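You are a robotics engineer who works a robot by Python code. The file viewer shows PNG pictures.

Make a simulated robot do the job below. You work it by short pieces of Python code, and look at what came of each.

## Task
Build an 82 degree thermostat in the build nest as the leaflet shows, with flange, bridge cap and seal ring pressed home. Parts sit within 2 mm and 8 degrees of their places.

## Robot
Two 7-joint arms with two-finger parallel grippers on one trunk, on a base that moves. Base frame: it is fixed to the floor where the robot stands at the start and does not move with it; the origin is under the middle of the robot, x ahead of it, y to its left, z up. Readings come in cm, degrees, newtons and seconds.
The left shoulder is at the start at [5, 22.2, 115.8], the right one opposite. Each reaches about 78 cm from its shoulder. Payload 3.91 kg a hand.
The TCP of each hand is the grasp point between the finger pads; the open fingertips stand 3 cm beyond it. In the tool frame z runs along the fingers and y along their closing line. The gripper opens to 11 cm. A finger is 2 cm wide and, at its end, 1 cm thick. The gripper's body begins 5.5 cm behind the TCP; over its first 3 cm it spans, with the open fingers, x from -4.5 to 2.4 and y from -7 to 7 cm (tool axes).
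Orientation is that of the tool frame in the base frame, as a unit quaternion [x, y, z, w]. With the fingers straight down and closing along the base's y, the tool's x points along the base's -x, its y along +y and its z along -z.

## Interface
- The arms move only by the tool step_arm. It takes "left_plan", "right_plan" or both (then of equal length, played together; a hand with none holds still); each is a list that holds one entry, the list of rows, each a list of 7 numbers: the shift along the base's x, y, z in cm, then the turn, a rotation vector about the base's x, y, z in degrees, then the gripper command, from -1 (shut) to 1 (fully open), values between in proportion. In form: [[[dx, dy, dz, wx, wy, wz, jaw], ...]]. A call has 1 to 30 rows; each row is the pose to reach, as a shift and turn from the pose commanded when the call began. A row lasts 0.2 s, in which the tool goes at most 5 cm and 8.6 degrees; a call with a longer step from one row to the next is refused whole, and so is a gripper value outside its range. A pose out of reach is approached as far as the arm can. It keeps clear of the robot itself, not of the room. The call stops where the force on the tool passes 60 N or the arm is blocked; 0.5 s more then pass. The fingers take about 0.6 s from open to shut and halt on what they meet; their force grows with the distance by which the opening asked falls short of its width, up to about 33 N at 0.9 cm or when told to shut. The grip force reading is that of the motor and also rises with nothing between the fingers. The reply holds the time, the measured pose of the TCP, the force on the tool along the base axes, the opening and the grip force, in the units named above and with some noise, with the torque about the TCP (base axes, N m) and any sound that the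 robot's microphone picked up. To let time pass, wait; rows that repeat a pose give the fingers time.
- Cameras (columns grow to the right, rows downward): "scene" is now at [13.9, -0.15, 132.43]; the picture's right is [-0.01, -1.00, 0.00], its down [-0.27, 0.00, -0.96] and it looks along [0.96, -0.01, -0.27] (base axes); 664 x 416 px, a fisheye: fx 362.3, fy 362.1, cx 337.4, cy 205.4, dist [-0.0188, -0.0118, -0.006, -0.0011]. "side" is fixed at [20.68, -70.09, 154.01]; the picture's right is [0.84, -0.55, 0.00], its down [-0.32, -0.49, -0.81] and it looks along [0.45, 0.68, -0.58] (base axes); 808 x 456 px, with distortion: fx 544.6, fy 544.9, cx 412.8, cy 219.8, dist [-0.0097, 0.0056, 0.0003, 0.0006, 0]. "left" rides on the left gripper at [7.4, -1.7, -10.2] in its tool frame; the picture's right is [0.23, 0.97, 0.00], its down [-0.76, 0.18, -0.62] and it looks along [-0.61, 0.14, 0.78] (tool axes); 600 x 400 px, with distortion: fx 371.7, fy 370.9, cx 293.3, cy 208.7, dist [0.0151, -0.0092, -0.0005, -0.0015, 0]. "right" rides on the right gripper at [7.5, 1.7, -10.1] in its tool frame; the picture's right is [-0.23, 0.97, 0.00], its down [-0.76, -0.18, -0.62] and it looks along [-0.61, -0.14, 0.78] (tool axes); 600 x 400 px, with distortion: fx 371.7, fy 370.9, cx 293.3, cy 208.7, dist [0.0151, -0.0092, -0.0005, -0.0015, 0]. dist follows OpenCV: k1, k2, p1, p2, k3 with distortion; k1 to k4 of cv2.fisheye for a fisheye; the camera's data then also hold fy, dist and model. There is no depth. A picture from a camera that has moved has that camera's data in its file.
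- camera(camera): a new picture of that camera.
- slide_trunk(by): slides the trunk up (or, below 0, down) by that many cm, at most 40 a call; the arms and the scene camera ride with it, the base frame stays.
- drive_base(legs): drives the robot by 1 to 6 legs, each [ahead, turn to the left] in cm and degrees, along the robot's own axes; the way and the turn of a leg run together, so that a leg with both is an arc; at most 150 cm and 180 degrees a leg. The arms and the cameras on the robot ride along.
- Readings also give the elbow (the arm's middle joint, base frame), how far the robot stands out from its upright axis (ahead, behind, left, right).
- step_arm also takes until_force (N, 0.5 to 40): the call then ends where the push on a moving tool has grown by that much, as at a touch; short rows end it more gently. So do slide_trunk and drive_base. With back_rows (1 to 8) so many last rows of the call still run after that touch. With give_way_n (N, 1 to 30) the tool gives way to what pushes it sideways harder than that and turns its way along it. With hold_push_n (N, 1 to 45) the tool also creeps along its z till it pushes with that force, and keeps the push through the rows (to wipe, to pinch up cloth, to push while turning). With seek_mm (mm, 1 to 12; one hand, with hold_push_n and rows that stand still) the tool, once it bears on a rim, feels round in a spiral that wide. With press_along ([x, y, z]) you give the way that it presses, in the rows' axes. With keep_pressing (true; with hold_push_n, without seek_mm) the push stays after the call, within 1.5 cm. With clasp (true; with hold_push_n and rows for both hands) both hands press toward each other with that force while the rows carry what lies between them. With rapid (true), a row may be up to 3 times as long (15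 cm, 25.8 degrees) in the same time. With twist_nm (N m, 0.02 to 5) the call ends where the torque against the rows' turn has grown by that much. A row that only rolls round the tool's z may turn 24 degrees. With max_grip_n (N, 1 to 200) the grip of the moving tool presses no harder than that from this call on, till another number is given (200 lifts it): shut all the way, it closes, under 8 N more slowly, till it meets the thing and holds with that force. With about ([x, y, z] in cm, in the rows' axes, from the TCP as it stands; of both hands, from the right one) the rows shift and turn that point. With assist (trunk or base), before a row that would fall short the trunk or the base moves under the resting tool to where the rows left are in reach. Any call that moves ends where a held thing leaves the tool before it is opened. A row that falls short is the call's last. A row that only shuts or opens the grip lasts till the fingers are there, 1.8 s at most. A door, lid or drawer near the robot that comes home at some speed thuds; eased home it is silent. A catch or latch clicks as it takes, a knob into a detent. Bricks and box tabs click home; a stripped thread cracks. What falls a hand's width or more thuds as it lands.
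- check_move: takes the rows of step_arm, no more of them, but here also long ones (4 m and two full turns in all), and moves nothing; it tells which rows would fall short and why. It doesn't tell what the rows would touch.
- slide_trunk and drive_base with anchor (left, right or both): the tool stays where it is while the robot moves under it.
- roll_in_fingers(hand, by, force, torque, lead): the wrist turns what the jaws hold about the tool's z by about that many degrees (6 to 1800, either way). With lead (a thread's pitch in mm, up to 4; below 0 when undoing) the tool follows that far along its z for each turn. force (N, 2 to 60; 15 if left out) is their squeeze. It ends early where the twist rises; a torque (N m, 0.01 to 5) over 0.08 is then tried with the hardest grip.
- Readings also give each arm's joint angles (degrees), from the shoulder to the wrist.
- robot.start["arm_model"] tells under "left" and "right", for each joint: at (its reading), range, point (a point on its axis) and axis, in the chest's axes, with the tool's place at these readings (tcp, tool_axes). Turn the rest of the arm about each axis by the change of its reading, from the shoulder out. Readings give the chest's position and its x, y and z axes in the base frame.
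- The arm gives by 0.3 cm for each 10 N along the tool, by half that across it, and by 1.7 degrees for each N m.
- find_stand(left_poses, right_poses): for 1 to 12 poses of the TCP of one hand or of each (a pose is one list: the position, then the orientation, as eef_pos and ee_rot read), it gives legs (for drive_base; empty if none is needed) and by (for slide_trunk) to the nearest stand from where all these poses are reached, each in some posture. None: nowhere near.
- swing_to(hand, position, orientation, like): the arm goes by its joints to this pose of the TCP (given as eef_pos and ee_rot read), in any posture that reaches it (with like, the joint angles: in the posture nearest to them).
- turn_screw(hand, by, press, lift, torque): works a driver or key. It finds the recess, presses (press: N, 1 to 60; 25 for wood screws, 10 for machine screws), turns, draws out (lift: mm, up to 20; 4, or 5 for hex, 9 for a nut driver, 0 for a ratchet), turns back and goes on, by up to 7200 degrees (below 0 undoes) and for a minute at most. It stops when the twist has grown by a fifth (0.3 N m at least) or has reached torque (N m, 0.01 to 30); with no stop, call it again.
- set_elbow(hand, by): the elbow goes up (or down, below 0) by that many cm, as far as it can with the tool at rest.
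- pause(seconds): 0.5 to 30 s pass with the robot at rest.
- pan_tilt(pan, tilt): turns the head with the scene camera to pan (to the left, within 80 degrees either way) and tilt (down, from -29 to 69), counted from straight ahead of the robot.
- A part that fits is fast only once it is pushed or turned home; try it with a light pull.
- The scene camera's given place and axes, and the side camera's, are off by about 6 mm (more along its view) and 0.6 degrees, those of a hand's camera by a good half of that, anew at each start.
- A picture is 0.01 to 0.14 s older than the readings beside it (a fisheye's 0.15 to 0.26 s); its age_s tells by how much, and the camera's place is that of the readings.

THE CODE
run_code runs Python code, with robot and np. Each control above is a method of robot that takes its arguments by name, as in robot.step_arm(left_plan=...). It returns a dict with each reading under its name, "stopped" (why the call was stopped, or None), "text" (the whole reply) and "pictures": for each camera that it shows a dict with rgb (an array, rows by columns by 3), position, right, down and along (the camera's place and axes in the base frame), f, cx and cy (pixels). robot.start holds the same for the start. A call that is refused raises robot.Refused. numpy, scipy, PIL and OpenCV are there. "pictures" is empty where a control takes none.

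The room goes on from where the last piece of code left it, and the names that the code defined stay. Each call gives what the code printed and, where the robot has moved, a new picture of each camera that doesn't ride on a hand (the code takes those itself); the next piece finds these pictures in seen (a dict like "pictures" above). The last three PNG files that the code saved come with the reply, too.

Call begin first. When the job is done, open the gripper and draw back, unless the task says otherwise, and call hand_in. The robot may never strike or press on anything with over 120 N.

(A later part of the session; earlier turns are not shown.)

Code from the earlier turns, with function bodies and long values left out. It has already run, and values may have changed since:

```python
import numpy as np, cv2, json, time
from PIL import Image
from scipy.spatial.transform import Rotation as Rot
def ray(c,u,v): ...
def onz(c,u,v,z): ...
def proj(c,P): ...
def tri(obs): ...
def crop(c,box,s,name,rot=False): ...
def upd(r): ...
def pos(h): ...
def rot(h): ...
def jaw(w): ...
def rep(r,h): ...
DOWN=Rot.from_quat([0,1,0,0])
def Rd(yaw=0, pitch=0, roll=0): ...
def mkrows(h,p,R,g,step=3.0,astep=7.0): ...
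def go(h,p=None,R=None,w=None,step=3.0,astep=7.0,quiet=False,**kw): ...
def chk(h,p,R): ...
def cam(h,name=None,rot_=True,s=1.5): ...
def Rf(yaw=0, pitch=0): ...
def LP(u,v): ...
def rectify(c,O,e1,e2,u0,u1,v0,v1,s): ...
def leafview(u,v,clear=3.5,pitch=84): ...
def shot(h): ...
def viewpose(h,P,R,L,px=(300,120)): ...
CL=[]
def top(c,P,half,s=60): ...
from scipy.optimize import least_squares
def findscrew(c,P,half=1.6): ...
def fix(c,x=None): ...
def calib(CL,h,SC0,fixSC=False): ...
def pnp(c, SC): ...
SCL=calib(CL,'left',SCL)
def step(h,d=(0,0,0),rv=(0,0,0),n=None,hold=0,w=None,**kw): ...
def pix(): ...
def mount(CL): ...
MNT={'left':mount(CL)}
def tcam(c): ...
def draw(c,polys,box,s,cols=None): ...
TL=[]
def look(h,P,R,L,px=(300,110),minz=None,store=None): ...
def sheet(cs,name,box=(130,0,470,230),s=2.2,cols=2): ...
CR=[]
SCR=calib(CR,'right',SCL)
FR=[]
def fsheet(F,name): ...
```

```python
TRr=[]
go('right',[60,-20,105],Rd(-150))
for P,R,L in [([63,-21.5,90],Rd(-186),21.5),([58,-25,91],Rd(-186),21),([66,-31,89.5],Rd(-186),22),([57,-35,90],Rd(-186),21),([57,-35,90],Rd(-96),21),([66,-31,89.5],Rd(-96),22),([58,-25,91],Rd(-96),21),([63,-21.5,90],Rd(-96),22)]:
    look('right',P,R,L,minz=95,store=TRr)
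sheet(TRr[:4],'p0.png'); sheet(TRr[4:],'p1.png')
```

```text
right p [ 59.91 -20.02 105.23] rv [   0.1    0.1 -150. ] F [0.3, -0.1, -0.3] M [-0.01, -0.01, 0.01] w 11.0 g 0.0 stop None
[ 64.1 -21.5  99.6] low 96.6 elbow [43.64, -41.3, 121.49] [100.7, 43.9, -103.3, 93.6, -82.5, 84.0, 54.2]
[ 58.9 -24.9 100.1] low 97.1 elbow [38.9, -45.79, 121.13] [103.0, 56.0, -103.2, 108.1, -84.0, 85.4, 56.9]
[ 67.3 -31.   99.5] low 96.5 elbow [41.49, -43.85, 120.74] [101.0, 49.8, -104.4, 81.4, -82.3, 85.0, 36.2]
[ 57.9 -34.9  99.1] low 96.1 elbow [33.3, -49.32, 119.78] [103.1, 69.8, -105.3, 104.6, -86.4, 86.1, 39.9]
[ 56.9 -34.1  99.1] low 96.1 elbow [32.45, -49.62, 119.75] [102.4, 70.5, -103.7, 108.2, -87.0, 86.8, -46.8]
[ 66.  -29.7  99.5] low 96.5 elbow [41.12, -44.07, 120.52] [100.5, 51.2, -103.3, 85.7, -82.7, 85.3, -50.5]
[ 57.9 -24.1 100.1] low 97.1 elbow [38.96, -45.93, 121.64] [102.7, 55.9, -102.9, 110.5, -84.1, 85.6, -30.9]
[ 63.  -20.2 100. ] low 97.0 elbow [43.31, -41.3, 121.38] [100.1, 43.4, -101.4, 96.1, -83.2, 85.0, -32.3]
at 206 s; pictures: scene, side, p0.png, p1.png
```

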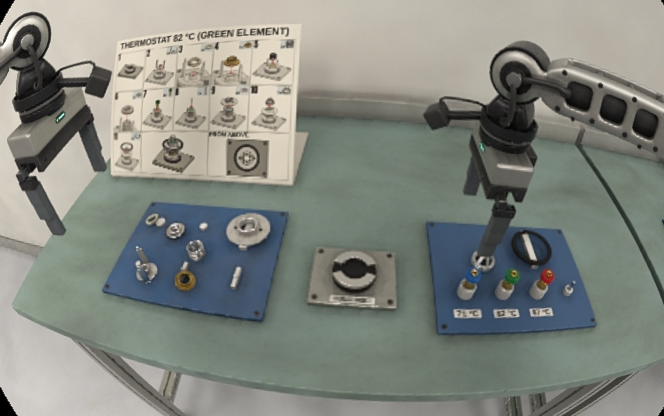

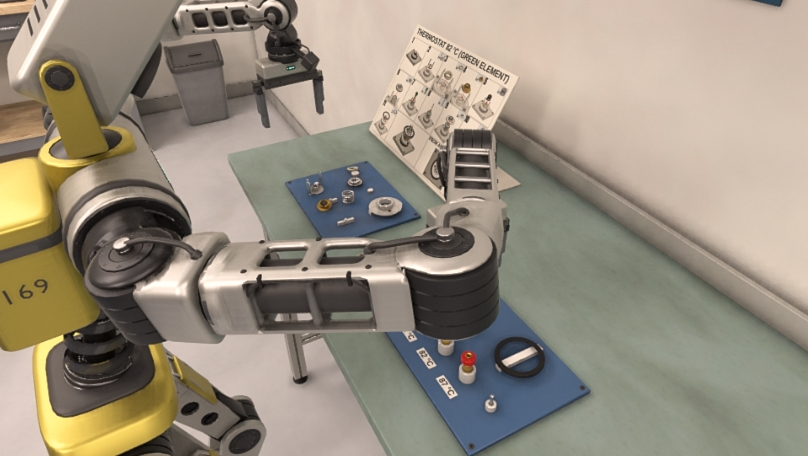

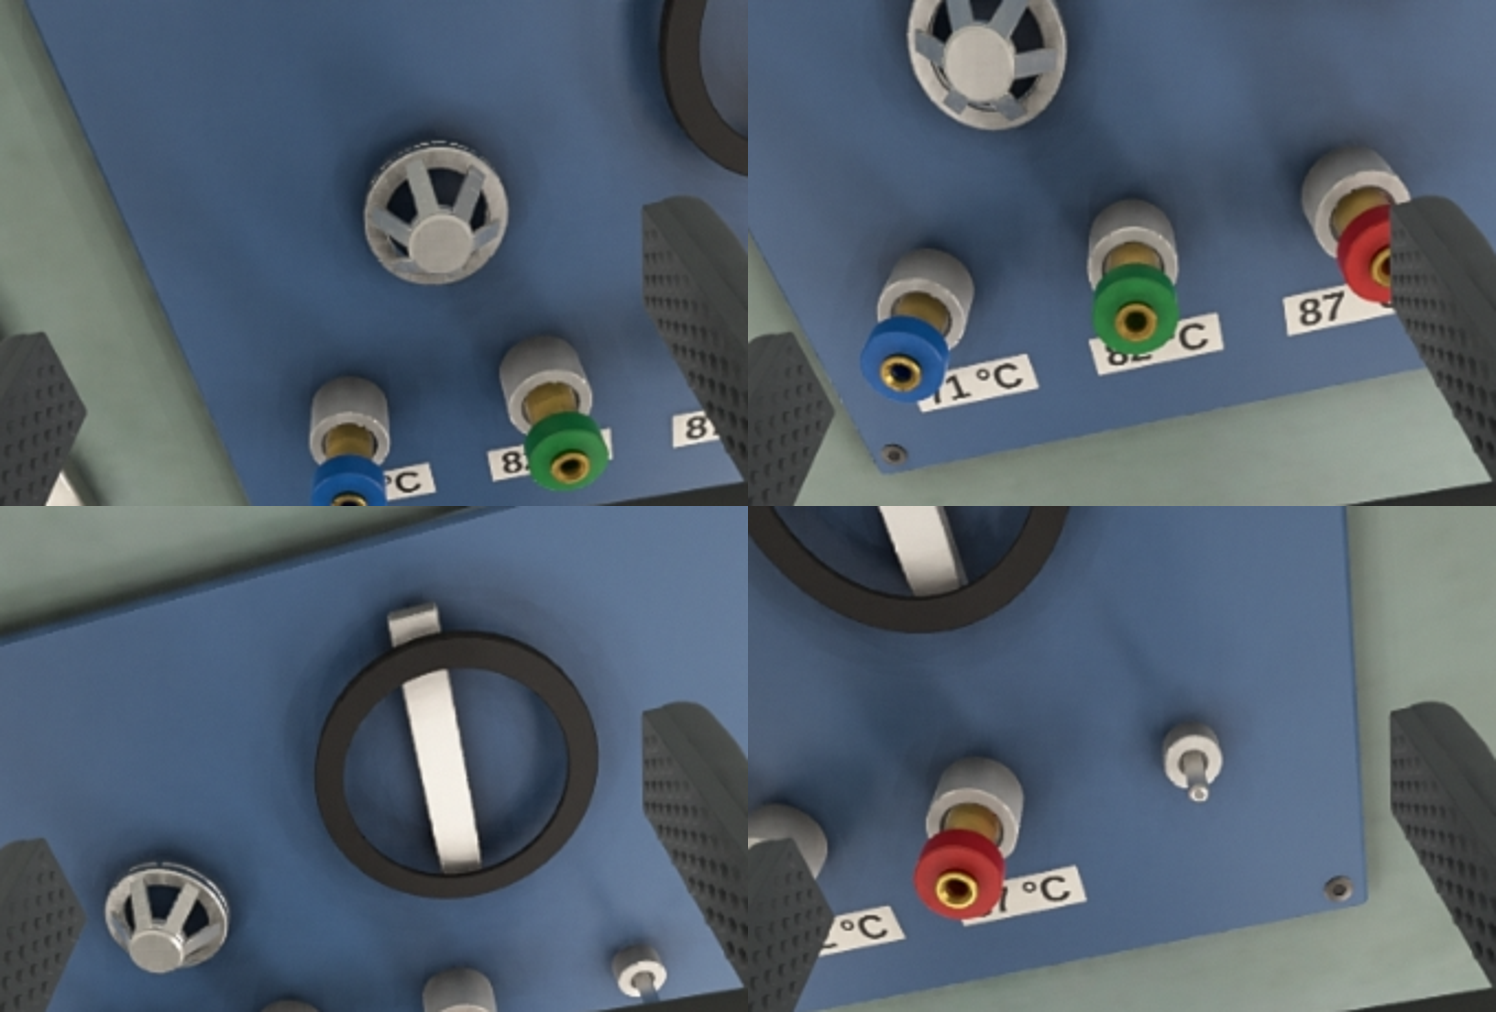

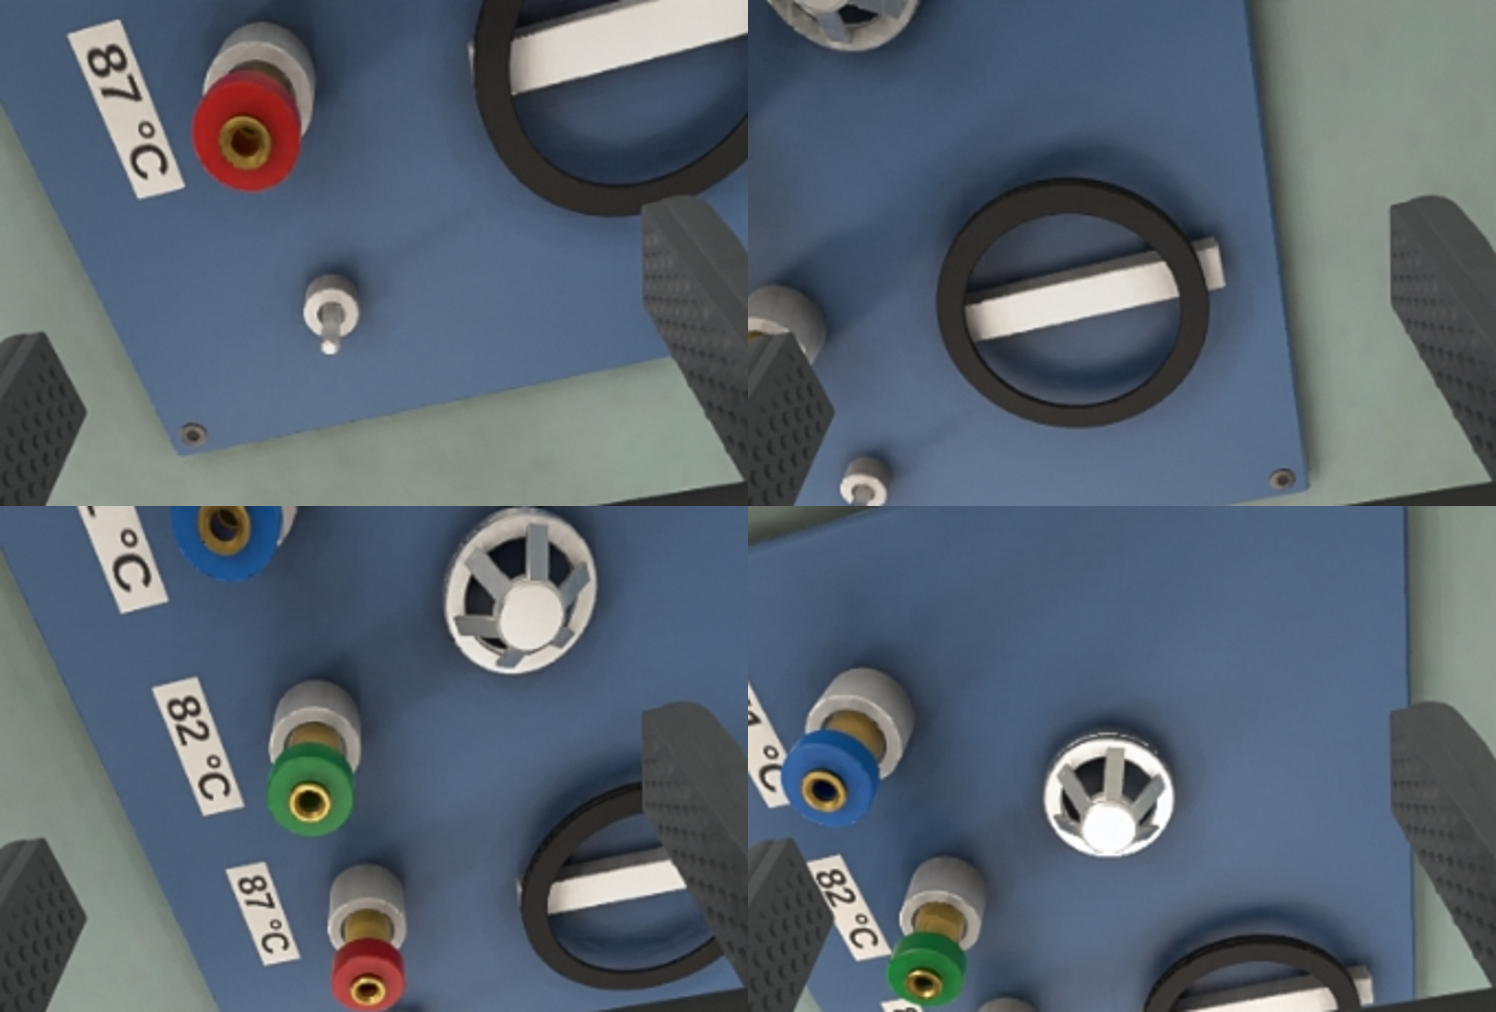

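```python
from scipy.ndimage import map_coordinates, gaussian_filter
N0=SCL.mean(0); v=(SCL[0]+SCL[3]-SCL[1]-SCL[2])/2; u=(SCL[0]+SCL[1]-SCL[2]-SCL[3])/2
NYAW=np.degrees((np.arctan2(u[1],u[0])+np.arctan2(-v[0],v[1]))/2); print(N0,NYAW,np.linalg.norm(u),np.linalg.norm(v))
RN=Rot.from_euler('z',NYAW,degrees=True)
SCN=N0+RN.apply([[4.1,5.1,0],[4.1,-5.1,0],[-4.1,-5.1,0],[-4.1,5.1,0]])
print(SCN-SCL)
OFF={'left':np.zeros(3),'right':N0-SCR.mean(0)}   # reading -> world
def world(c):
    d=fix(c); d['position']=d['position']+OFF[c['h']]; return d
def pert(c,x):
    d=dict(c); R=Rot.from_rotvec(x[3:6],degrees=True)
    d['position']=c['position']+x[:3]
    for k in('right','down','along'): d[k]=R.apply(c[k])
    return d
def lock(c,verbose=False,skip=()):
    w=world(c); ob=[]
    for j in range(4):
        if j in skip: continue
        uv,q=findscrew(w,SCN[j],1.2)
        if uv is not None and q>0.85: ob.append((j,uv))
    if not ob: w['n']=0; return w
    f=lambda x: np.concatenate([(proj(pert(w,x),SCN[j])[0]-uv)/0.15 for j,uv in ob]+[x[:3]/0.1,x[3:]/0.15])
    o=least_squares(f,np.zeros(6)); d=pert(w,o.x); d['n']=len(ob); d['dx']=o.x; d['scr']=ob
    if verbose: print('lock',[j for j,_ in ob],np.round(o.x,2),'res px',np.round(np.abs(o.fun[:-6]).max()*0.15,2))
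    return d
def circ(C,ax,r,h,ang):
    ax=np.array(ax,float); ax/=np.linalg.norm(ax)
    e1=np.array([1.,0,0])-ax*ax[0]; e1/=np.linalg.norm(e1); e2=np.cross(ax,e1)
    a=np.radians(np.atleast_1d(ang))
    rad=np.outer(np.cos(a),e1)+np.outer(np.sin(a),e2)
    return np.array(C)+ax*h+r*rad,rad
def edges(c,P,rad,k):
    p=proj(c,P); tang=np.cross(rad,np.cross(rad[0],rad[1]) if len(rad)>1 else [0,0,1]); tang/=np.linalg.norm(tang,axis=1)[:,None]
    t=proj(c,P+0.01*tang)-p; t/=np.linalg.norm(t,axis=1)[:,None]; n=np.stack([t[:,1],-t[:,0]],1)
    if '_g' not in c: c['_g']=np.stack([gaussian_filter(c['rgb'][...,i].astype(float),0.5) for i in range(3)])
    ss=np.arange(-k-0.5,k+0.51,0.25)
    S=0
    for tt in(-1,0,1):
        Q=p[:,None]+ss[None,:,None]*n[:,None]+tt*t[:,None]*0.8
        S=S+np.stack([map_coordinates(c['_g'][i],[Q[...,1],Q[...,0]],order=1,mode='nearest') for i in range(3)],-1)/3
    G=np.linalg.norm(S[:,4:]-S[:,:-4],axis=-1); s2=ss[2:-2]
    i=np.argmax(G*np.exp(-0.5*(s2/(k*0.9))**2),1); ar=np.arange(len(p))
    for _ in range(3):
        i=np.clip(i,1,len(s2)-2); i=i+np.where(G[ar,i+1]>G[ar,i],1,np.where(G[ar,i-1]>G[ar,i],-1,0))
    ok=(i>0)&(i<len(s2)-1); i=np.clip(i,1,len(s2)-2)
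    a,b,cc=G[ar,i-1],G[ar,i],G[ar,i+1]; d=np.clip(0.5*(a-cc)/np.minimum(a-2*b+cc,-1e-6),-1,1)
    e=p+(s2[i]+0.25*d)[:,None]*n
    ok&=(b>10)&(p[:,0]>3)&(p[:,0]<596)&(p[:,1]>3)&(p[:,1]<396)
    return e,n,ok,b
def angs(c,C,vis,n=72):
    a=np.arange(0,360,360/n); d=c['position']-C; az=np.degrees(np.arctan2(d[1],d[0]))
    rel=np.abs((a-az+180)%360-180)
    if vis=='all': return a
    if vis[0]=='rel': return a[(rel>=vis[1])&(rel<=vis[2])]
    if vis[0]=='abs': return a[np.any([((a-lo)%360)<=(hi-lo) for lo,hi in vis[1:]],0)]
NEAR=('rel',0,85);FAR=('rel',95,180)
def fitc(views,C,circles,tilt=(0,0),free='xyz',freec='',ks=(4,2.5,1.5,1.2),shift=0,mask=None,verbose=True):
    # circles: [r,h,vis]; free: subset of xyz and t (tilt); freec: 'r','h' (h of the first circle stays)
    nC=len(circles);nV=len(views)
    x0=np.r_[C,tilt,[c[0] for c in circles],[c[1] for c in circles],np.zeros(2*nV)].astype(float)
    fr=[i for i,k in enumerate('xyz') if k in free]+([3,4] if 't' in free else [])
    if 'r' in freec: fr+=list(range(5,5+nC))
    if 'h' in freec: fr+=list(range(6+nC,5+2*nC))
    if shift: fr+=list(range(5+2*nC,len(x0)))
    axf=lambda x:[np.tan(np.radians(x[3])),np.tan(np.radians(x[4])),1]
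    for k in ks:
        D=[]
        for vi,c in enumerate(views):
            sh=x0[5+2*nC+2*vi:][:2]; cc=dict(c); cc['cx']=c['cx']+sh[0]; cc['cy']=c['cy']+sh[1]
            for ci,ce in enumerate(circles):
                a=angs(c,x0[:3],ce[2])
                if len(a)<2: continue
                P,rad=circ(x0[:3],axf(x0),x0[5+ci],x0[5+nC+ci],a)
                e,n,ok,b=edges(cc,P,rad,k); c['_g']=cc['_g']
                if mask is not None: ok&=mask(c,P)
                if ok.sum(): D.append((vi,ci,a[ok],e[ok],n[ok]))
        def f(z):
            x=x0.copy(); x[fr]=z; out=[]
            for vi,ci,a,e,n in D:
                P,_=circ(x[:3],axf(x),x[5+ci],x[5+nC+ci],a)
                out.append(((proj(views[vi],P)+x[5+2*nC+2*vi:][:2]-e)*n).sum(1))
            if shift: out.append(x[5+2*nC:]/shift*0.5)
            return np.concatenate(out)
        o=least_squares(f,x0[fr],loss='cauchy',f_scale=0.4+0.1*k); x0[fr]=o.x
    R=dict(C=x0[:3].copy(),tilt=x0[3:5].copy(),ax=np.array(axf(x0))/np.linalg.norm(axf(x0)),circles=[[x0[5+i],x0[5+nC+i],circles[i][2]] for i in range(nC)],sh=x0[5+2*nC:].reshape(-1,2),med=np.median(np.abs(o.fun)),n=len(o.fun))
    if verbose: print('C',np.round(R['C'],3).tolist(),'tilt',np.round(R['tilt'],1),'r,h',[(round(float(a),3),round(float(b),3)) for a,b,_ in R['circles']],'med px',round(R['med'],2),'n',R['n'],'maxshift',np.abs(R['sh']).max().round(1))
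    return R
COL=[(255,0,0),(0,255,0),(0,200,255),(255,255,0),(255,0,255),(255,128,0)]
def showfit(views,R,name=None,half=45,s=5,cols=3,extra=(),ctr=None,n=36):
    ims=[]
    for vi,c in enumerate(views):
        cc=dict(c); sh=R['sh'][vi] if 'sh' in R and len(R['sh'])==len(views) else (0,0); cc['cx']=c['cx']+sh[0]; cc['cy']=c['cy']+sh[1]
        u,v=np.round(proj(cc,R['C'] if ctr is None else ctr)[0]).astype(int)
        polys=[circ(R['C'],R['ax'],r,h,angs(c,R['C'],vis,n*2 if vis!='all' else n))[0] for r,h,vis in R['circles']]+list(extra)
        ims.append(draw(cc,polys,(u-half,v-half,u+half,v+half),s,[COL[i%6] for i in range(len(polys))]))
    cols=min(cols,len(ims))
    while len(ims)%cols: ims.append(ims[0]*0)
    im=np.vstack([np.hstack(ims[i:i+cols]) for i in range(0,len(ims),cols)])
    if name: Image.fromarray(im).save(name)
    return im
LV=[lock(CL[i],True) for i in (1,2,4,7,9,20)]
ARC=('abs',(NYAW-62,NYAW+62),(NYAW+118,NYAW+242))
print(tri([(LV[0],333,143),(LV[1],312,143),(LV[2],317,110)]))
Rn=fitc(LV,[60.25,-3.38,90.9],[[2.8,0,ARC],[1.72,0,ARC]],freec='r')
showfit(LV,Rn,'p0.png',half=75,s=3.3)
```

```text
[60.24 -3.38 89.11] -4.781353748604567 8.221625616359848 10.213021754420312
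[[-0.   -0.01  0.  ]
 [-0.02  0.01 -0.02]
 [ 0.02  0.01  0.03]
 [ 0.   -0.01 -0.01]]
lock [0, 1, 2, 3] [-0.03  0.01  0.01  0.05 -0.02  0.02] res px 0.26
lock [0, 1, 2, 3] [ 0.05 -0.06 -0.13  0.06  0.04  0.1 ] res px 0.12
lock [0, 2, 3] [-0.01 -0.03  0.03  0.07  0.07  0.05] res px 0.12
lock [0, 1, 2, 3] [-0.03  0.07 -0.1   0.16  0.11  0.04] res px 0.14
lock [0, 1, 2, 3] [ 0.02 -0.01 -0.04 -0.01  0.08 -0.04] res px 0.11
lock [1, 2, 3] [-0.02  0.02 -0.06 -0.03  0.01  0.03] res px 0.23
(array([60.22, -3.41, 89.97]), [0.15, 0.18, 0.07])
C [60.218, -3.374, 90.859] tilt [0. 0.] r,h [(3.071, 0.0), (1.876, 0.0)] med px 0.2 n 569 maxshift 0.0
at 206 s; pictures: p0.png
```

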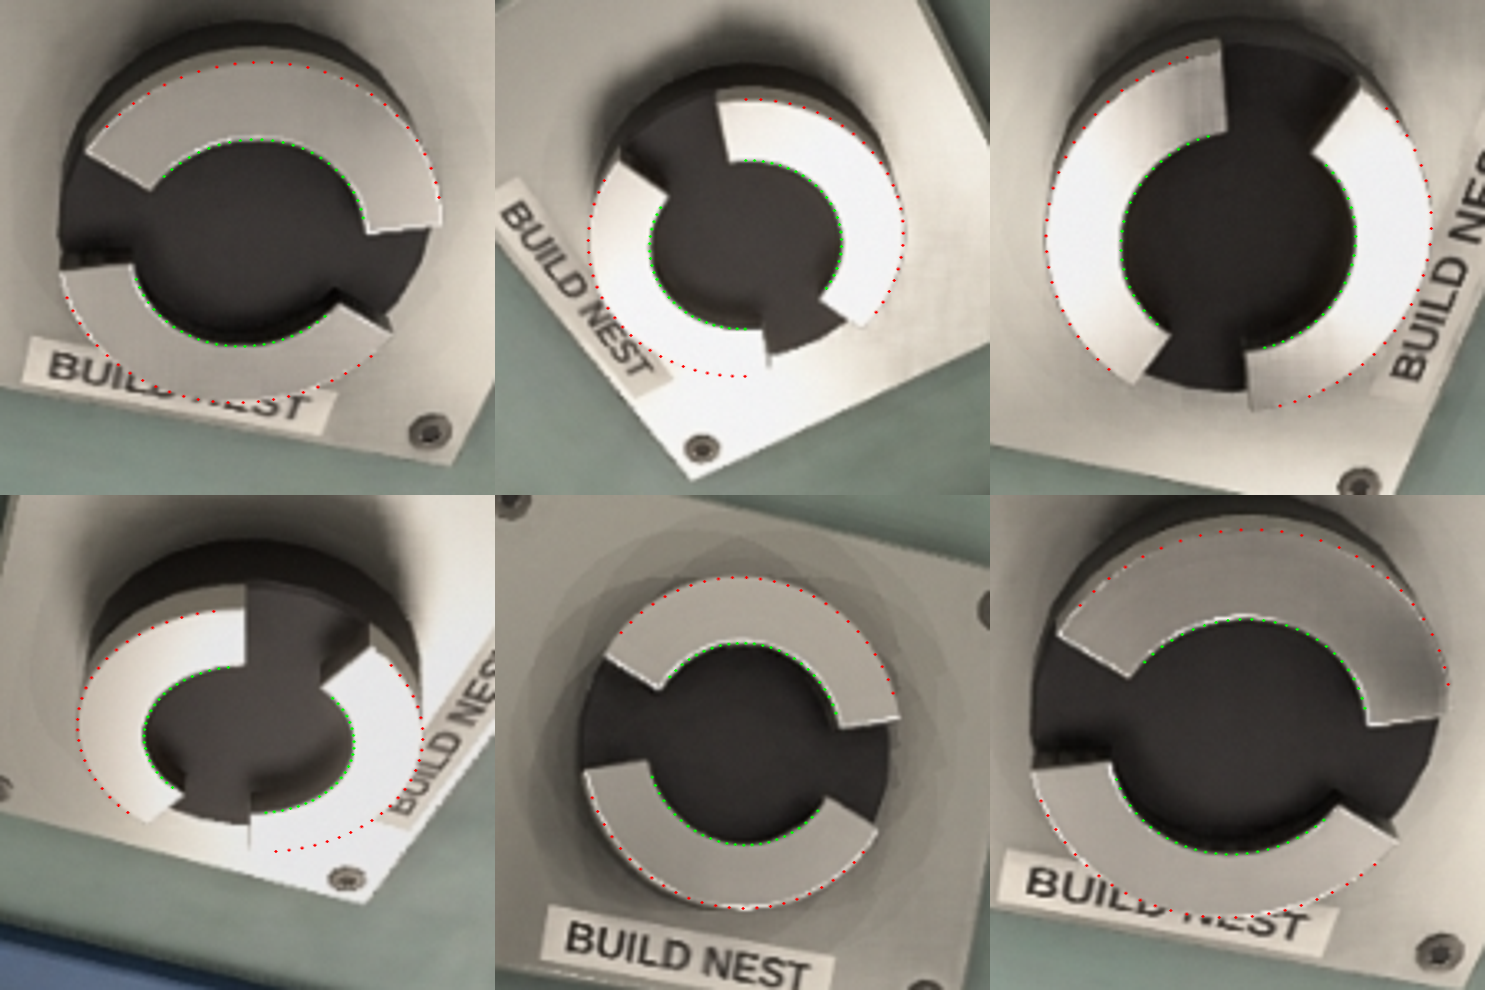

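```python
W=[world(c) for c in TL]
def sp(i,X,Y,V=None): return ((V or W)[i],130+X/2.2-0.3,Y/2.2-0.3)
def sp2(i,X,Y): return (W[i],150+X/2.6-0.3,30+Y/2.6-0.3)
G={}
G['flange']=tri([sp(0,388,272),sp(7,398,266)])
G['spring']=tri([sp(0,84,408),sp(2,420,124),sp(5,247,240),sp2(8,185,123)])
G['ring']=tri([sp(1,285,160),sp(6,306,324),sp2(9,333,270),sp2(10,412,302)])
G['valve']=tri([sp(1,511,298),sp(6,462,134),sp2(9,498,150),sp2(10,303,148)])
G['seat']=tri([sp(2,367,349),sp(3,667,327),sp(5,485,290),sp2(8,467,175),sp2(11,325,142)])
G['frame']=tri([sp(3,387,239),sp(4,375,243),sp2(8,337,328)])
G['trayscrew1']=tri([sp(3,130,313),sp(4,432,446)])
G['trayscrew2']=tri([sp(6,125,338),sp2(9,148,251),sp2(10,352,373)])
G['tabA']=tri([sp(3,412,369),sp(4,470,286),sp2(8,401,417),sp2(11,547,355)])
G['tabB']=tri([sp(3,361,203),sp(4,288,316),sp2(8,252,413),sp2(11,489,433)])
G['ringpeg']=tri([sp(1,367,184),sp(6,335,260),sp2(9,362,220),sp2(10,370,258)])
G['seatpeg']=tri([sp(2,340,271),sp(3,651,252),sp(5,393,305),sp2(8,364,172)])
G['framepeg']=tri([sp(3,311,170),sp(4,311,294),sp2(10,740,60)])
for k,v in G.items(): print(k,v)
Vr=[W[i] for i in(1,6,9,10)]
Rring=fitc(Vr,G['ring'][0],[[1.2,0,'all'],[0.8,0,'all']],tilt=(0,15),free='xyzt',freec='r',shift=1)
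Vs=[W[i] for i in(2,3,5,8,11)]
Rseat=fitc(Vs,G['seat'][0],[[0.95,0,'all'],[0.8,0,'all'],[1.5,-0.7,('rel',0,120)]],tilt=(-20,0),free='xyzt',freec='rh',shift=1)
Vf=[W[i] for i in(3,4,8,11)]
Rframe=fitc(Vf,G['frame'][0],[[0.72,0,'all'],[0.58,0,'all'],[1.75,-0.9,('abs',(30,150),(210,330))]],free='xyz',freec='rh',shift=1)
showfit(Vr,Rring,'p0.png',half=38,s=5,cols=4); showfit(Vs,Rseat,'p1.png',half=40,s=5); showfit(Vf,Rframe,'p2.png',half=60,s=4,cols=2)
```

```text
flange (array([68.58, 12.94, 90.87]), [0.05, 0.05])
spring (array([63.52, 20.57, 90.65]), [0.17, 0.05, 0.11, 0.03])
ring (array([70.4 , 31.24, 89.57]), [0.03, 0.04, 0.03, 0.04])
valve (array([68.01, 25.7 , 89.88]), [0.01, 0.04, 0.04, 0.03])
seat (array([57.84, 20.82, 90.18]), [0.1, 0.07, 0.02, 0.08, 0.03])
frame (array([59.24, 28.33, 90.03]), [0.04, 0.05, 0.02])
trayscrew1 (array([55.82, 34.81, 89.11]), [0.03, 0.03])
trayscrew2 (array([75.04, 33.14, 88.89]), [0.01, 0.04, 0.03])
tabA (array([57.34, 27.52, 92.78]), [0.06, 0.14, 0.08, 0.13])
tabB (array([61.11, 29.21, 92.75]), [0.08, 0.12, 0.1, 0.12])
ringpeg (array([70.06, 29.41, 89.38]), [0.02, 0.02, 0.06, 0.06])
seatpeg (array([59.77, 21.81, 89.93]), [0.03, 0.09, 0.08, 0.08])
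framepeg (array([60.49, 30.31, 89.47]), [0.07, 0.06, 0.07])
C [70.386, 31.231, 89.666] tilt [ 4.6 14.4] r,h [(1.292, 0.0), (0.814, 0.0)] med px 0.26 n 581 maxshift 0.9
C [57.819, 20.612, 90.197] tilt [-11.8 -16. ] r,h [(0.825, 0.0), (0.825, 0.0), (1.54, -0.735)] med px 0.17 n 959 maxshift 4.7
C [59.265, 28.163, 90.426] tilt [0. 0.] r,h [(0.617, 0.0), (0.617, 0.0), (1.775, -1.006)] med px 0.2 n 697 maxshift 3.4
at 206 s; pictures: p0.png, p1.png, p2.png
```

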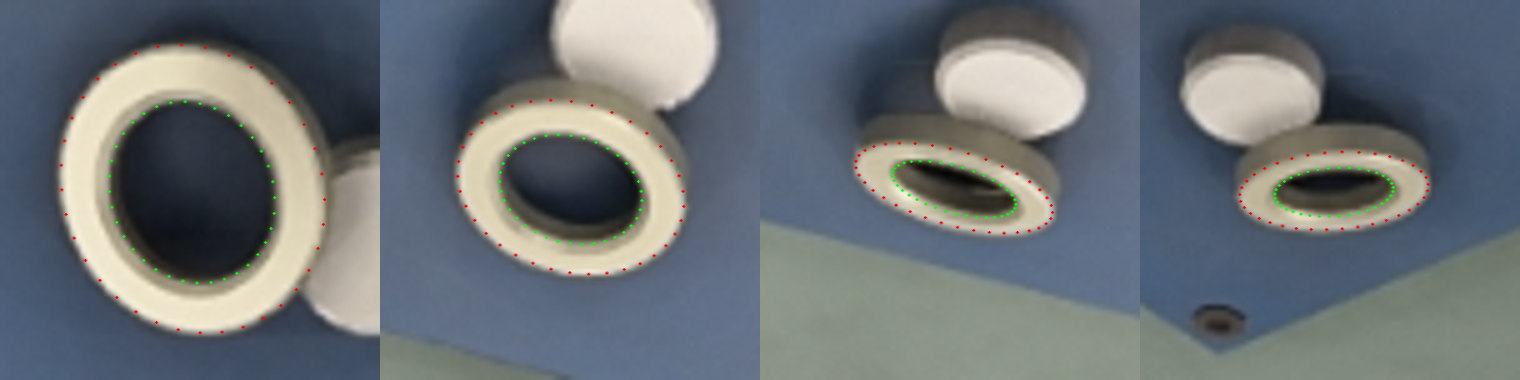

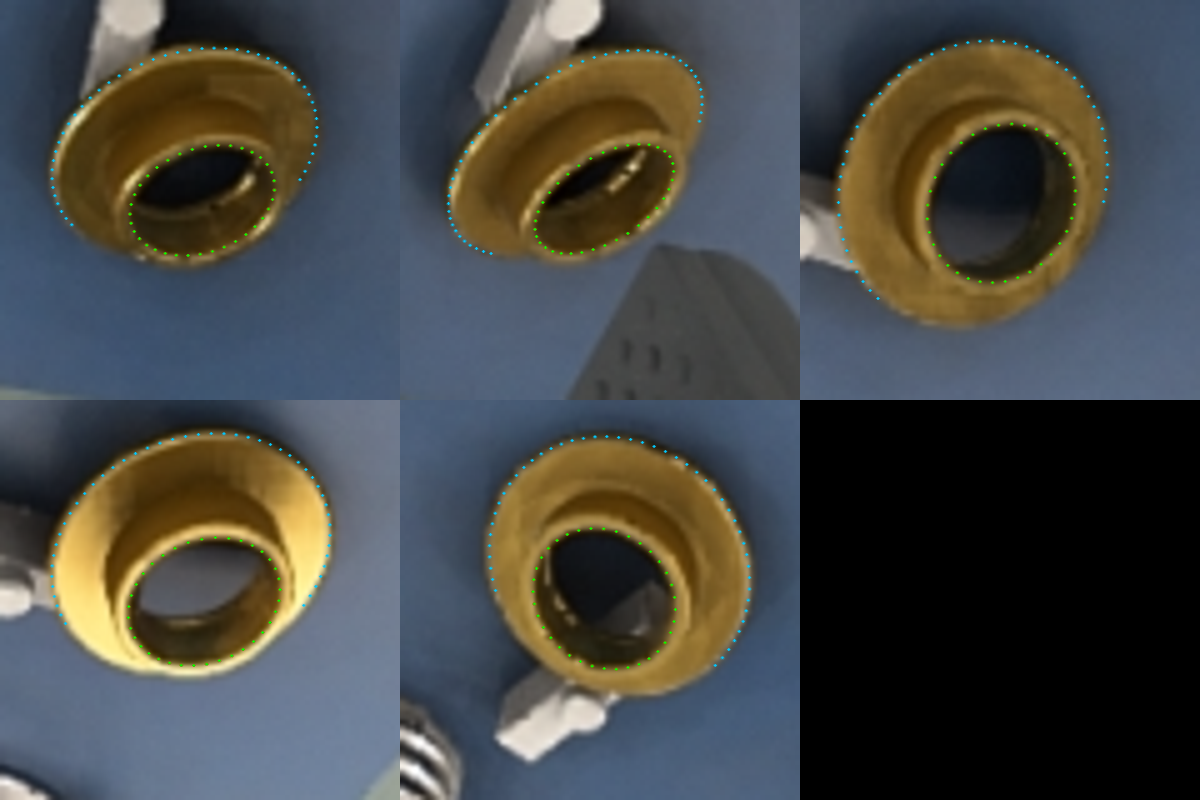

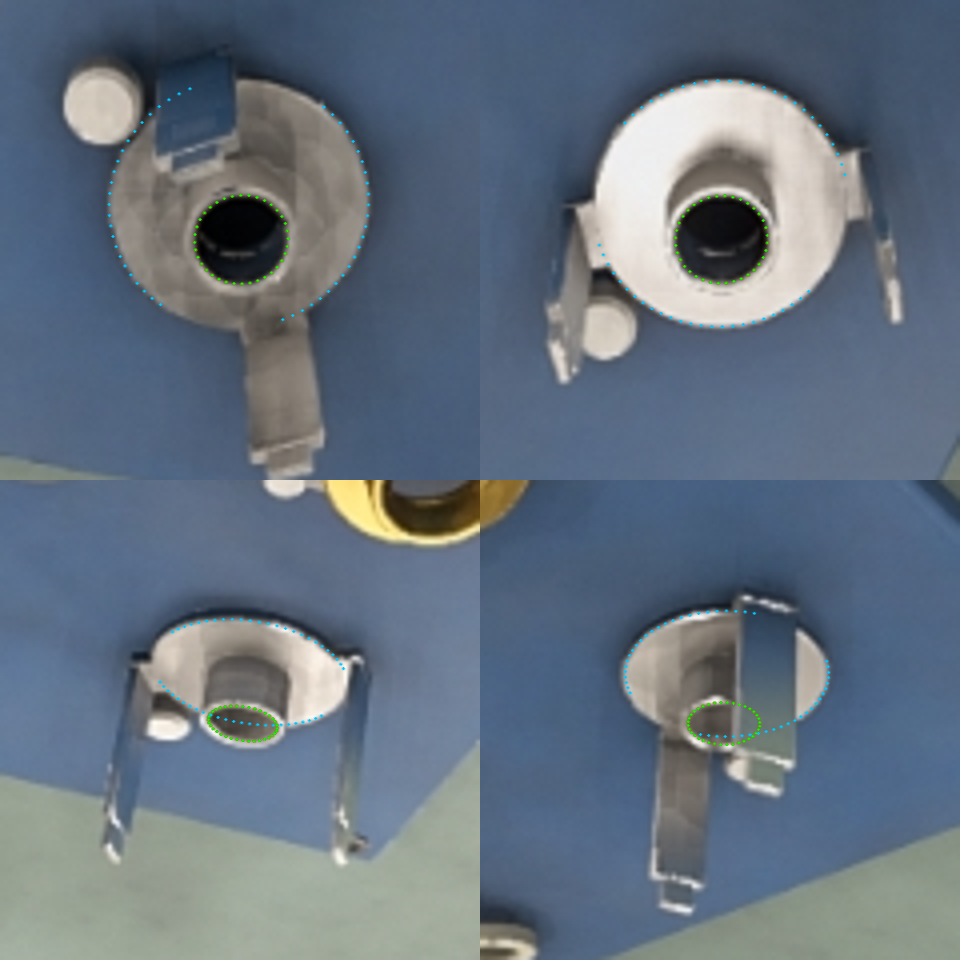

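```python
def tpose(c):
    t=tcam(c)
    Mw=np.stack([c['right'],c['down'],c['along']],1); Mt=np.stack([t['right'],t['down'],t['along']],1)
    R=Rot.from_matrix(Mw@Mt.T); return c['position']-R.apply(t['position']),R
def eul(R): return np.round((R*DOWN.inv()).as_euler('xyz',degrees=True),2)
def still(h,n=3,**kw): return step(h,n=1,hold=n-1,**kw)
def touch(h,dz,f=2.0,stepz=0.15,**kw):
    n=int(min(30,max(2,np.ceil(abs(dz)/stepz))))
    r=step(h,(0,0,-dz),n=n,until_force=f,**kw); rep(r,h); return r
go('right',[56,-30,108],Rd(-96),quiet=True)
go('left',[64.8,30.8,98],Rd(114),w=0)
go('left',[64.8,30.8,93.2],Rd(114))
r=touch('left',2.0); print(r['text'])
r=upd(robot.pause(seconds=0.5)); rep(r,'left'); a=world(shot('left')); print(tpose(a)[0])
step('left',(0,0,8))
go('left',[62.7,-3.6,99],Rd(175.2))
go('left',[62.7,-3.6,95],Rd(175.2))
r=touch('left',2.0)
r=upd(robot.pause(seconds=0.5)); rep(r,'left'); a=lock(shot('left'),True); print(tpose(a)[0],eul(tpose(a)[1]))
crop(a,(0,0,600,400),1.5,'p0.png')
step('left',(0,0,6))
```

```text
left p [64.79 30.9  97.93] rv [  0.2  -0.3 113.9] F [0.0, -0.1, 0.3] M [-0.01, -0.02, -0.01] w 0.0 g 19.2 stop None
left p [64.77 30.68 93.27] rv [ -0.2   0.4 113.9] F [0.2, -0.5, -0.1] M [0.02, -0.02, -0.01] w 0.0 g 19.6 stop None
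left p [64.72 30.65 91.79] rv [ -0.3   0.5 113.9] F [-0.6, 0.0, 0.5] M [0.01, 0.02, 0.02] w 0.0 g 19.7 stop stopped in row 12 (left hand): the force on the tool changed by as much as was asked; the commanded pose now lies on the row's line, as far along as the tool got
clock: 212.4
left_eef_pos: [64.72, 30.65, 91.79]
left_ee_rot: [0.838, -0.545, 0.005, 0.0]
left_force: [-0.6, 0.0, 0.5]
left_moment: [0.01, 0.02, 0.02]
left_gripper_width: 0.0
left_grip_force: 19.7
left_joint angles: [98.6, 52.2, -115.2, 88.5, -84.0, 71.4, -31.9]
left_elbow: [40.88, 44.48, 119.58]
right_eef_pos: [56.19, -30.06, 108.09]
right_ee_rot: [0.744, 0.668, -0.003, 0.001]
right_force: [-0.6, -0.5, -0.4]
right_moment: [0.0, 0.02, -0.01]
right_gripper_width: 11.0
right_grip_force: 0.1
right_joint angles: [113.2, 65.1, -99.6, 109.2, -77.1, 97.9, -39.8]
right_elbow: [34.33, -48.7, 122.7]
left joints allow a turn about the tool's z of: [140.0, -200.0]
trunk travel left (down, up): [-41.7, 6.6]
robot x, y, heading: [16.15, -0.27, -0.1]
stands out: [55.4, 29.3, 51.6, 54.9]
chest position: [16.12, 0.0, 117.4]
chest axes: [[1.0, -0.0019, 0.0], [0.0019, 1.0, 0.0], [0.0, 0.0, 1.0]]
head pan, tilt: [0.0, 42.0]
stopped in row 12 (left hand): the force on the tool changed by as much as was asked; the commanded pose now lies on the row's line, as far along as the tool got
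left p [64.71 30.65 91.79] rv [ -0.3   0.5 113.9] F [-0.3, 0.2, -0.3] M [0.0, -0.01, -0.03] w 0.0 g 19.2 stop None
[64.74 30.6  91.86]
left p [62.65 -3.92 98.72] rv [  0.   -0.3 175.2] F [-0.2, -0.3, 0.4] M [-0.02, -0.02, -0.03] w 0.0 g 19.5 stop None
left p [62.76 -3.57 95.16] rv [  0.    0.  175.2] F [0.1, 0.5, -1.0] M [0.0, 0.01, 0.01] w 0.0 g 19.3 stop None
left p [62.64 -3.53 93.79] rv [  0.    0.  175.2] F [0.4, -0.7, 1.2] M [-0.01, 0.03, -0.02] w 0.0 g 18.9 stop stopped in row 12 (left hand): the force on the tool changed by as much as was asked; the commanded pose now lies on the row's line, as far along as the tool got
left p [62.65 -3.53 93.79] rv [  0.    0.  175.2] F [0.9, -0.2, -0.1] M [0.0, 0.02, 0.0] w 0.0 g 19.7 stop None
lock [0, 1, 3] [ 0.02 -0.07 -0.1  -0.01 -0.04 -0.  ] res px 0.04
[62.7  -3.52 93.75] [ -0.09   0.31 175.1 ]
at 223 s; pictures: scene, side, p0.png
```

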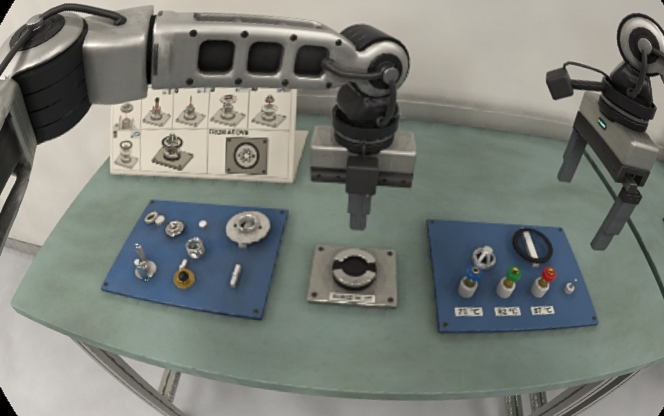

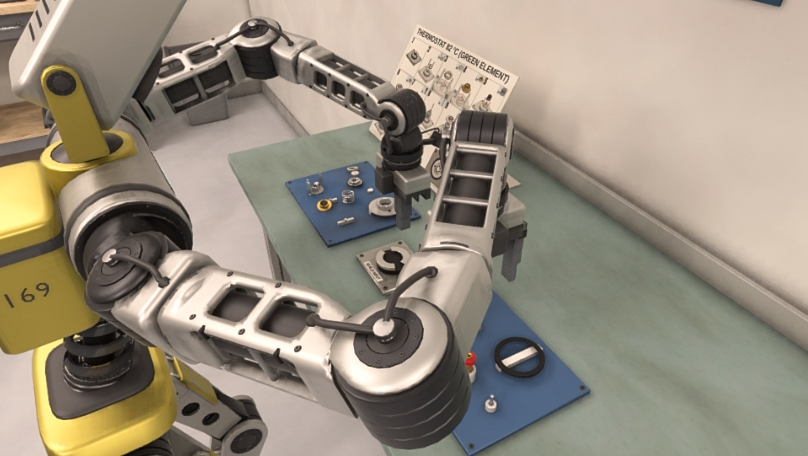

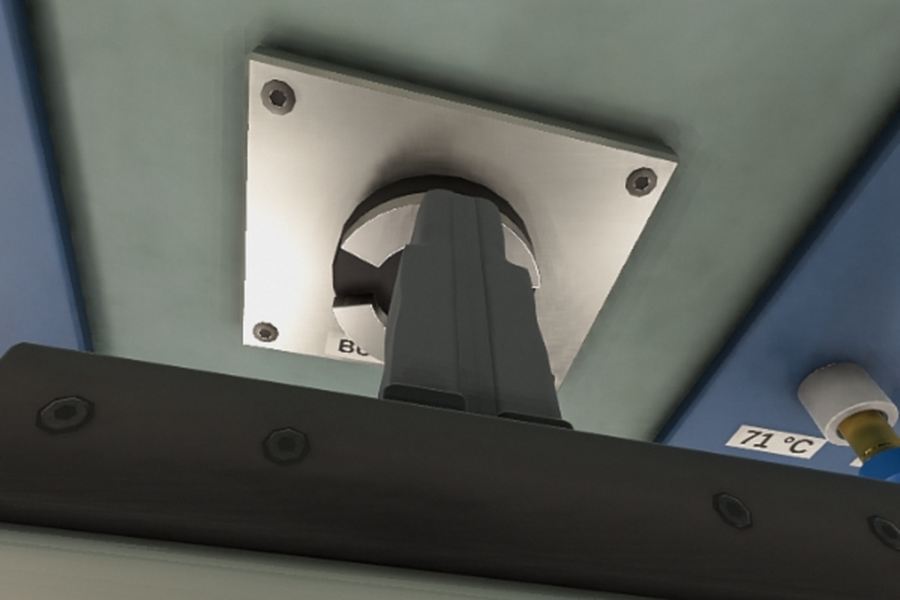

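```python
def fine(h,p,R,**kw):
    # final approach judged by the mean of TCP reading and camera reading
    go(h,p,R,quiet=True,**kw)
def est(h):
    upd(robot.pause(seconds=0.5)); a=world(shot(h)); p,R=tpose(a)
    return a,(p+pos(h)+OFF[h])/2,R
go('left',[59.23,28.35,100],Rd(114.1),w=6.5)
go('left',[59.23,28.35,97],Rd(114.1))
a,p,R=est('left'); print(p,eul(R))
ld=np.array([np.cos(np.radians(24.1)),np.sin(np.radians(24.1)),0])
Rf1=fitc([a],[59.23,28.35,90.03],[[0.6,0,'all'],[1.8,-1.0,('abs',(50,180),(230,360))]],free='xy',ks=(3,2,1.2))
ex=[[Rf1['C']+s*ld*2.06+[0,0,z] for z in(-1.1,2.75)] for s in(-1,1)]
showfit([a],Rf1,'p0.png',half=80,s=5,extra=ex)
tp,tR=tpose(a); print('in tool',tR.inv().apply(Rf1['C']-tp))
```

```text
left p [59.47 28.61 99.97] rv [ -0.2   0.3 114.2] F [-0.2, 0.0, -0.1] M [0.04, 0.02, -0.01] w 6.56 g 0.1 stop None
left p [59.37 28.13 97.08] rv [  0.2  -0.4 113.7] F [0.2, 0.2, -0.2] M [-0.02, 0.03, 0.01] w 6.56 g 0.0 stop None
[59.44 28.11 97.04] [  0.1   -0.39 113.71]
C [59.403, 28.22, 90.03] tilt [0. 0.] r,h [(0.6, 0.0), (1.8, -1.0)] med px 0.44 n 116 maxshift 0.0
in tool [-0.11  0.03  6.97]
at 227 s; pictures: scene, side, p0.png
```

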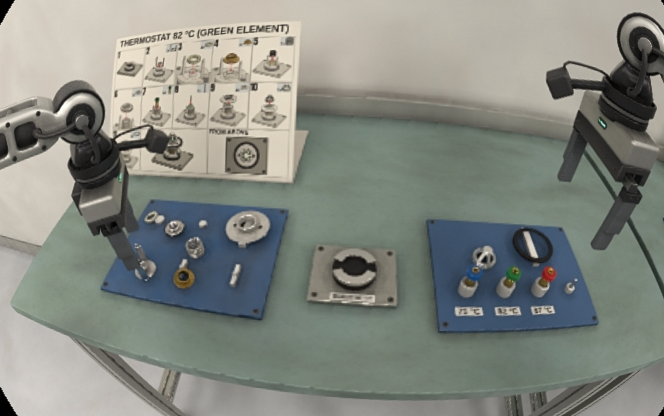

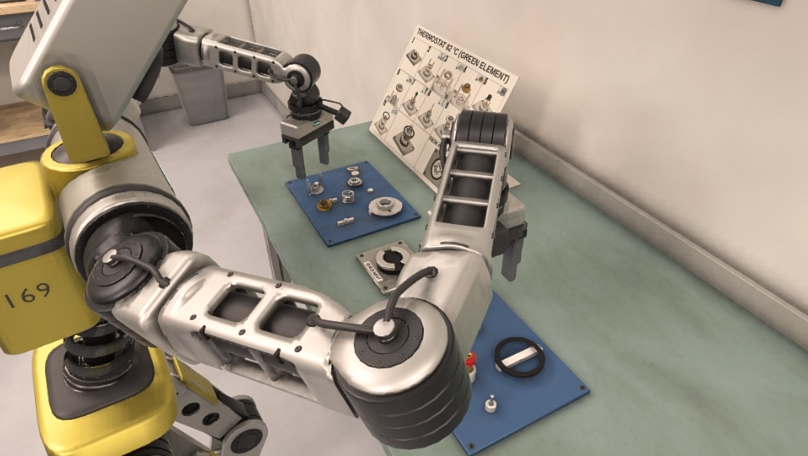

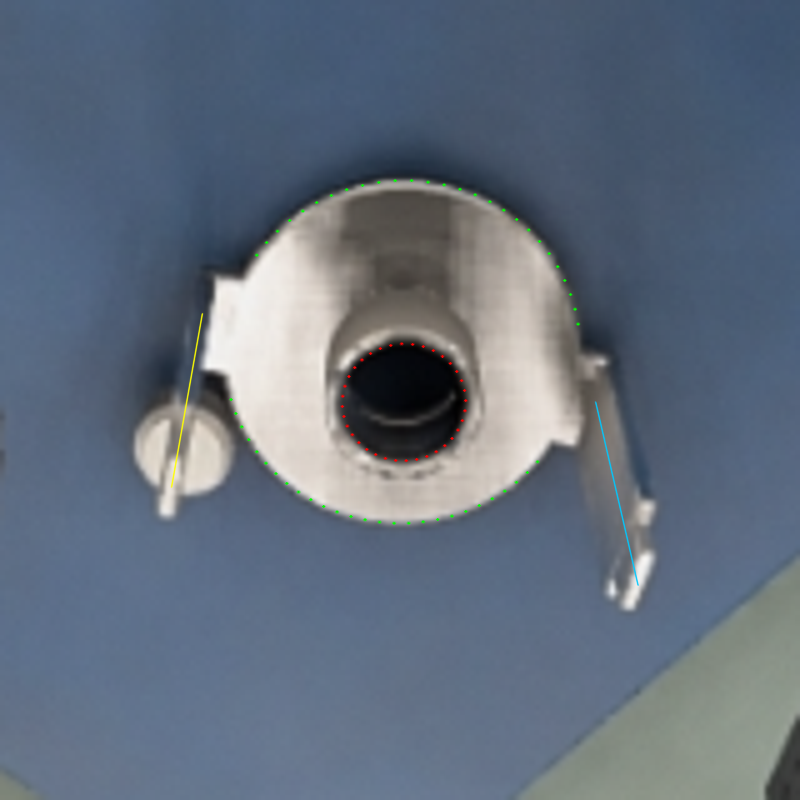

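```python
def grip(h,f,w=0):
    r=step(h,n=1,hold=1,w=w,max_grip_n=f); r=upd(robot.pause(seconds=0.8)); rep(r,h); return r
r=step('left',(-0.06,0.1,-3.1),n=8,until_force=4); rep(r,'left')
grip('left',14)
a0,p0,R0=est('left'); print(p0,eul(R0))
r=step('left',(0,0,1.5),n=4); r=step('left',(0,0,5)); rep(r,'left')
upd(robot.pause(seconds=0.5)); a=shot('left'); t=tcam(a)
```

```text
left p [59.23 28.34 93.97] rv [  0.2  -0.4 113.8] F [-0.4, -0.8, 0.5] M [-0.03, -0.03, -0.02] w 6.56 g 0.0 stop None
left p [59.23 28.33 93.96] rv [  0.2  -0.4 113.8] F [0.1, 0.2, 0.2] M [-0.01, 0.02, 0.0] w 4.23 g 12.9 stop None
[59.22 28.28 94.01] [  0.04  -0.35 113.77]
left p [ 59.3   28.35 100.42] rv [  0.2  -0.4 113.7] F [0.1, 0.2, -0.4] M [0.0, 0.01, 0.01] w 4.23 g 13.0 stop None
at 234 s; pictures: scene, side
```

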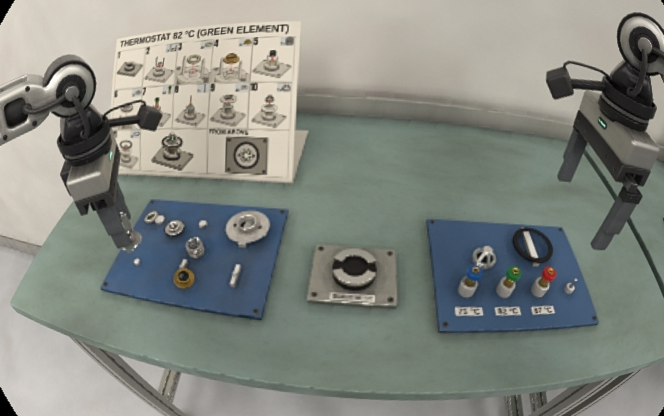

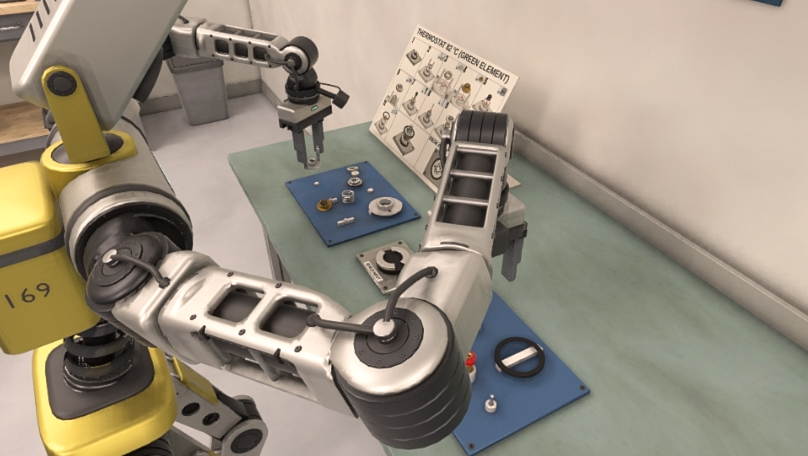

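```python
FLIP=np.diag([-1.,1,-1])
def hcam(c):
    # camera in the 'hand-up' frame: tool frame turned so that z is up (x -> -x, z -> -z)
    t=tcam(c); t.pop('_g',None)
    for k in('position','right','down','along'): t[k]=FLIP@t[k]
    return t
def h2w(c,P):
    p,R=tpose(c); return p+R.apply(np.array(P)@FLIP)
def w2h(c,P):
    p,R=tpose(c); return R.inv().apply(np.array(P)-p)@FLIP
t=hcam(a)
FRM=[[0.6,0,'all'],[1.8,-1.0,('abs',(-50,50),(130,230))]]
z=90.03-p0[2]; print(z)
Hf=fitc([t],[0,0,z],FRM,free='xy',ks=(4,3,2,1.2))
Hf2=fitc([t],Hf['C'],FRM,free='xy',freec='rh',ks=(2,1.2))
Hf3=fitc([t],Hf['C'],FRM,free='xyz',freec='h',ks=(2,1.2))
showfit([t],Hf2,'p0.png',half=110,s=4)
```

```text
-3.9799472843882597
C [0.021, 0.011, -3.98] tilt [0. 0.] r,h [(0.6, 0.0), (1.8, -1.0)] med px 0.38 n 79 maxshift 0.0
C [-0.012, 0.049, -3.98] tilt [0. 0.] r,h [(0.647, 0.0), (1.767, -0.893)] med px 0.12 n 108 maxshift 0.0
C [0.022, 0.005, -4.022] tilt [0. 0.] r,h [(0.6, 0.0), (1.8, -0.968)] med px 0.28 n 75 maxshift 0.0
at 234 s; pictures: p0.png
```

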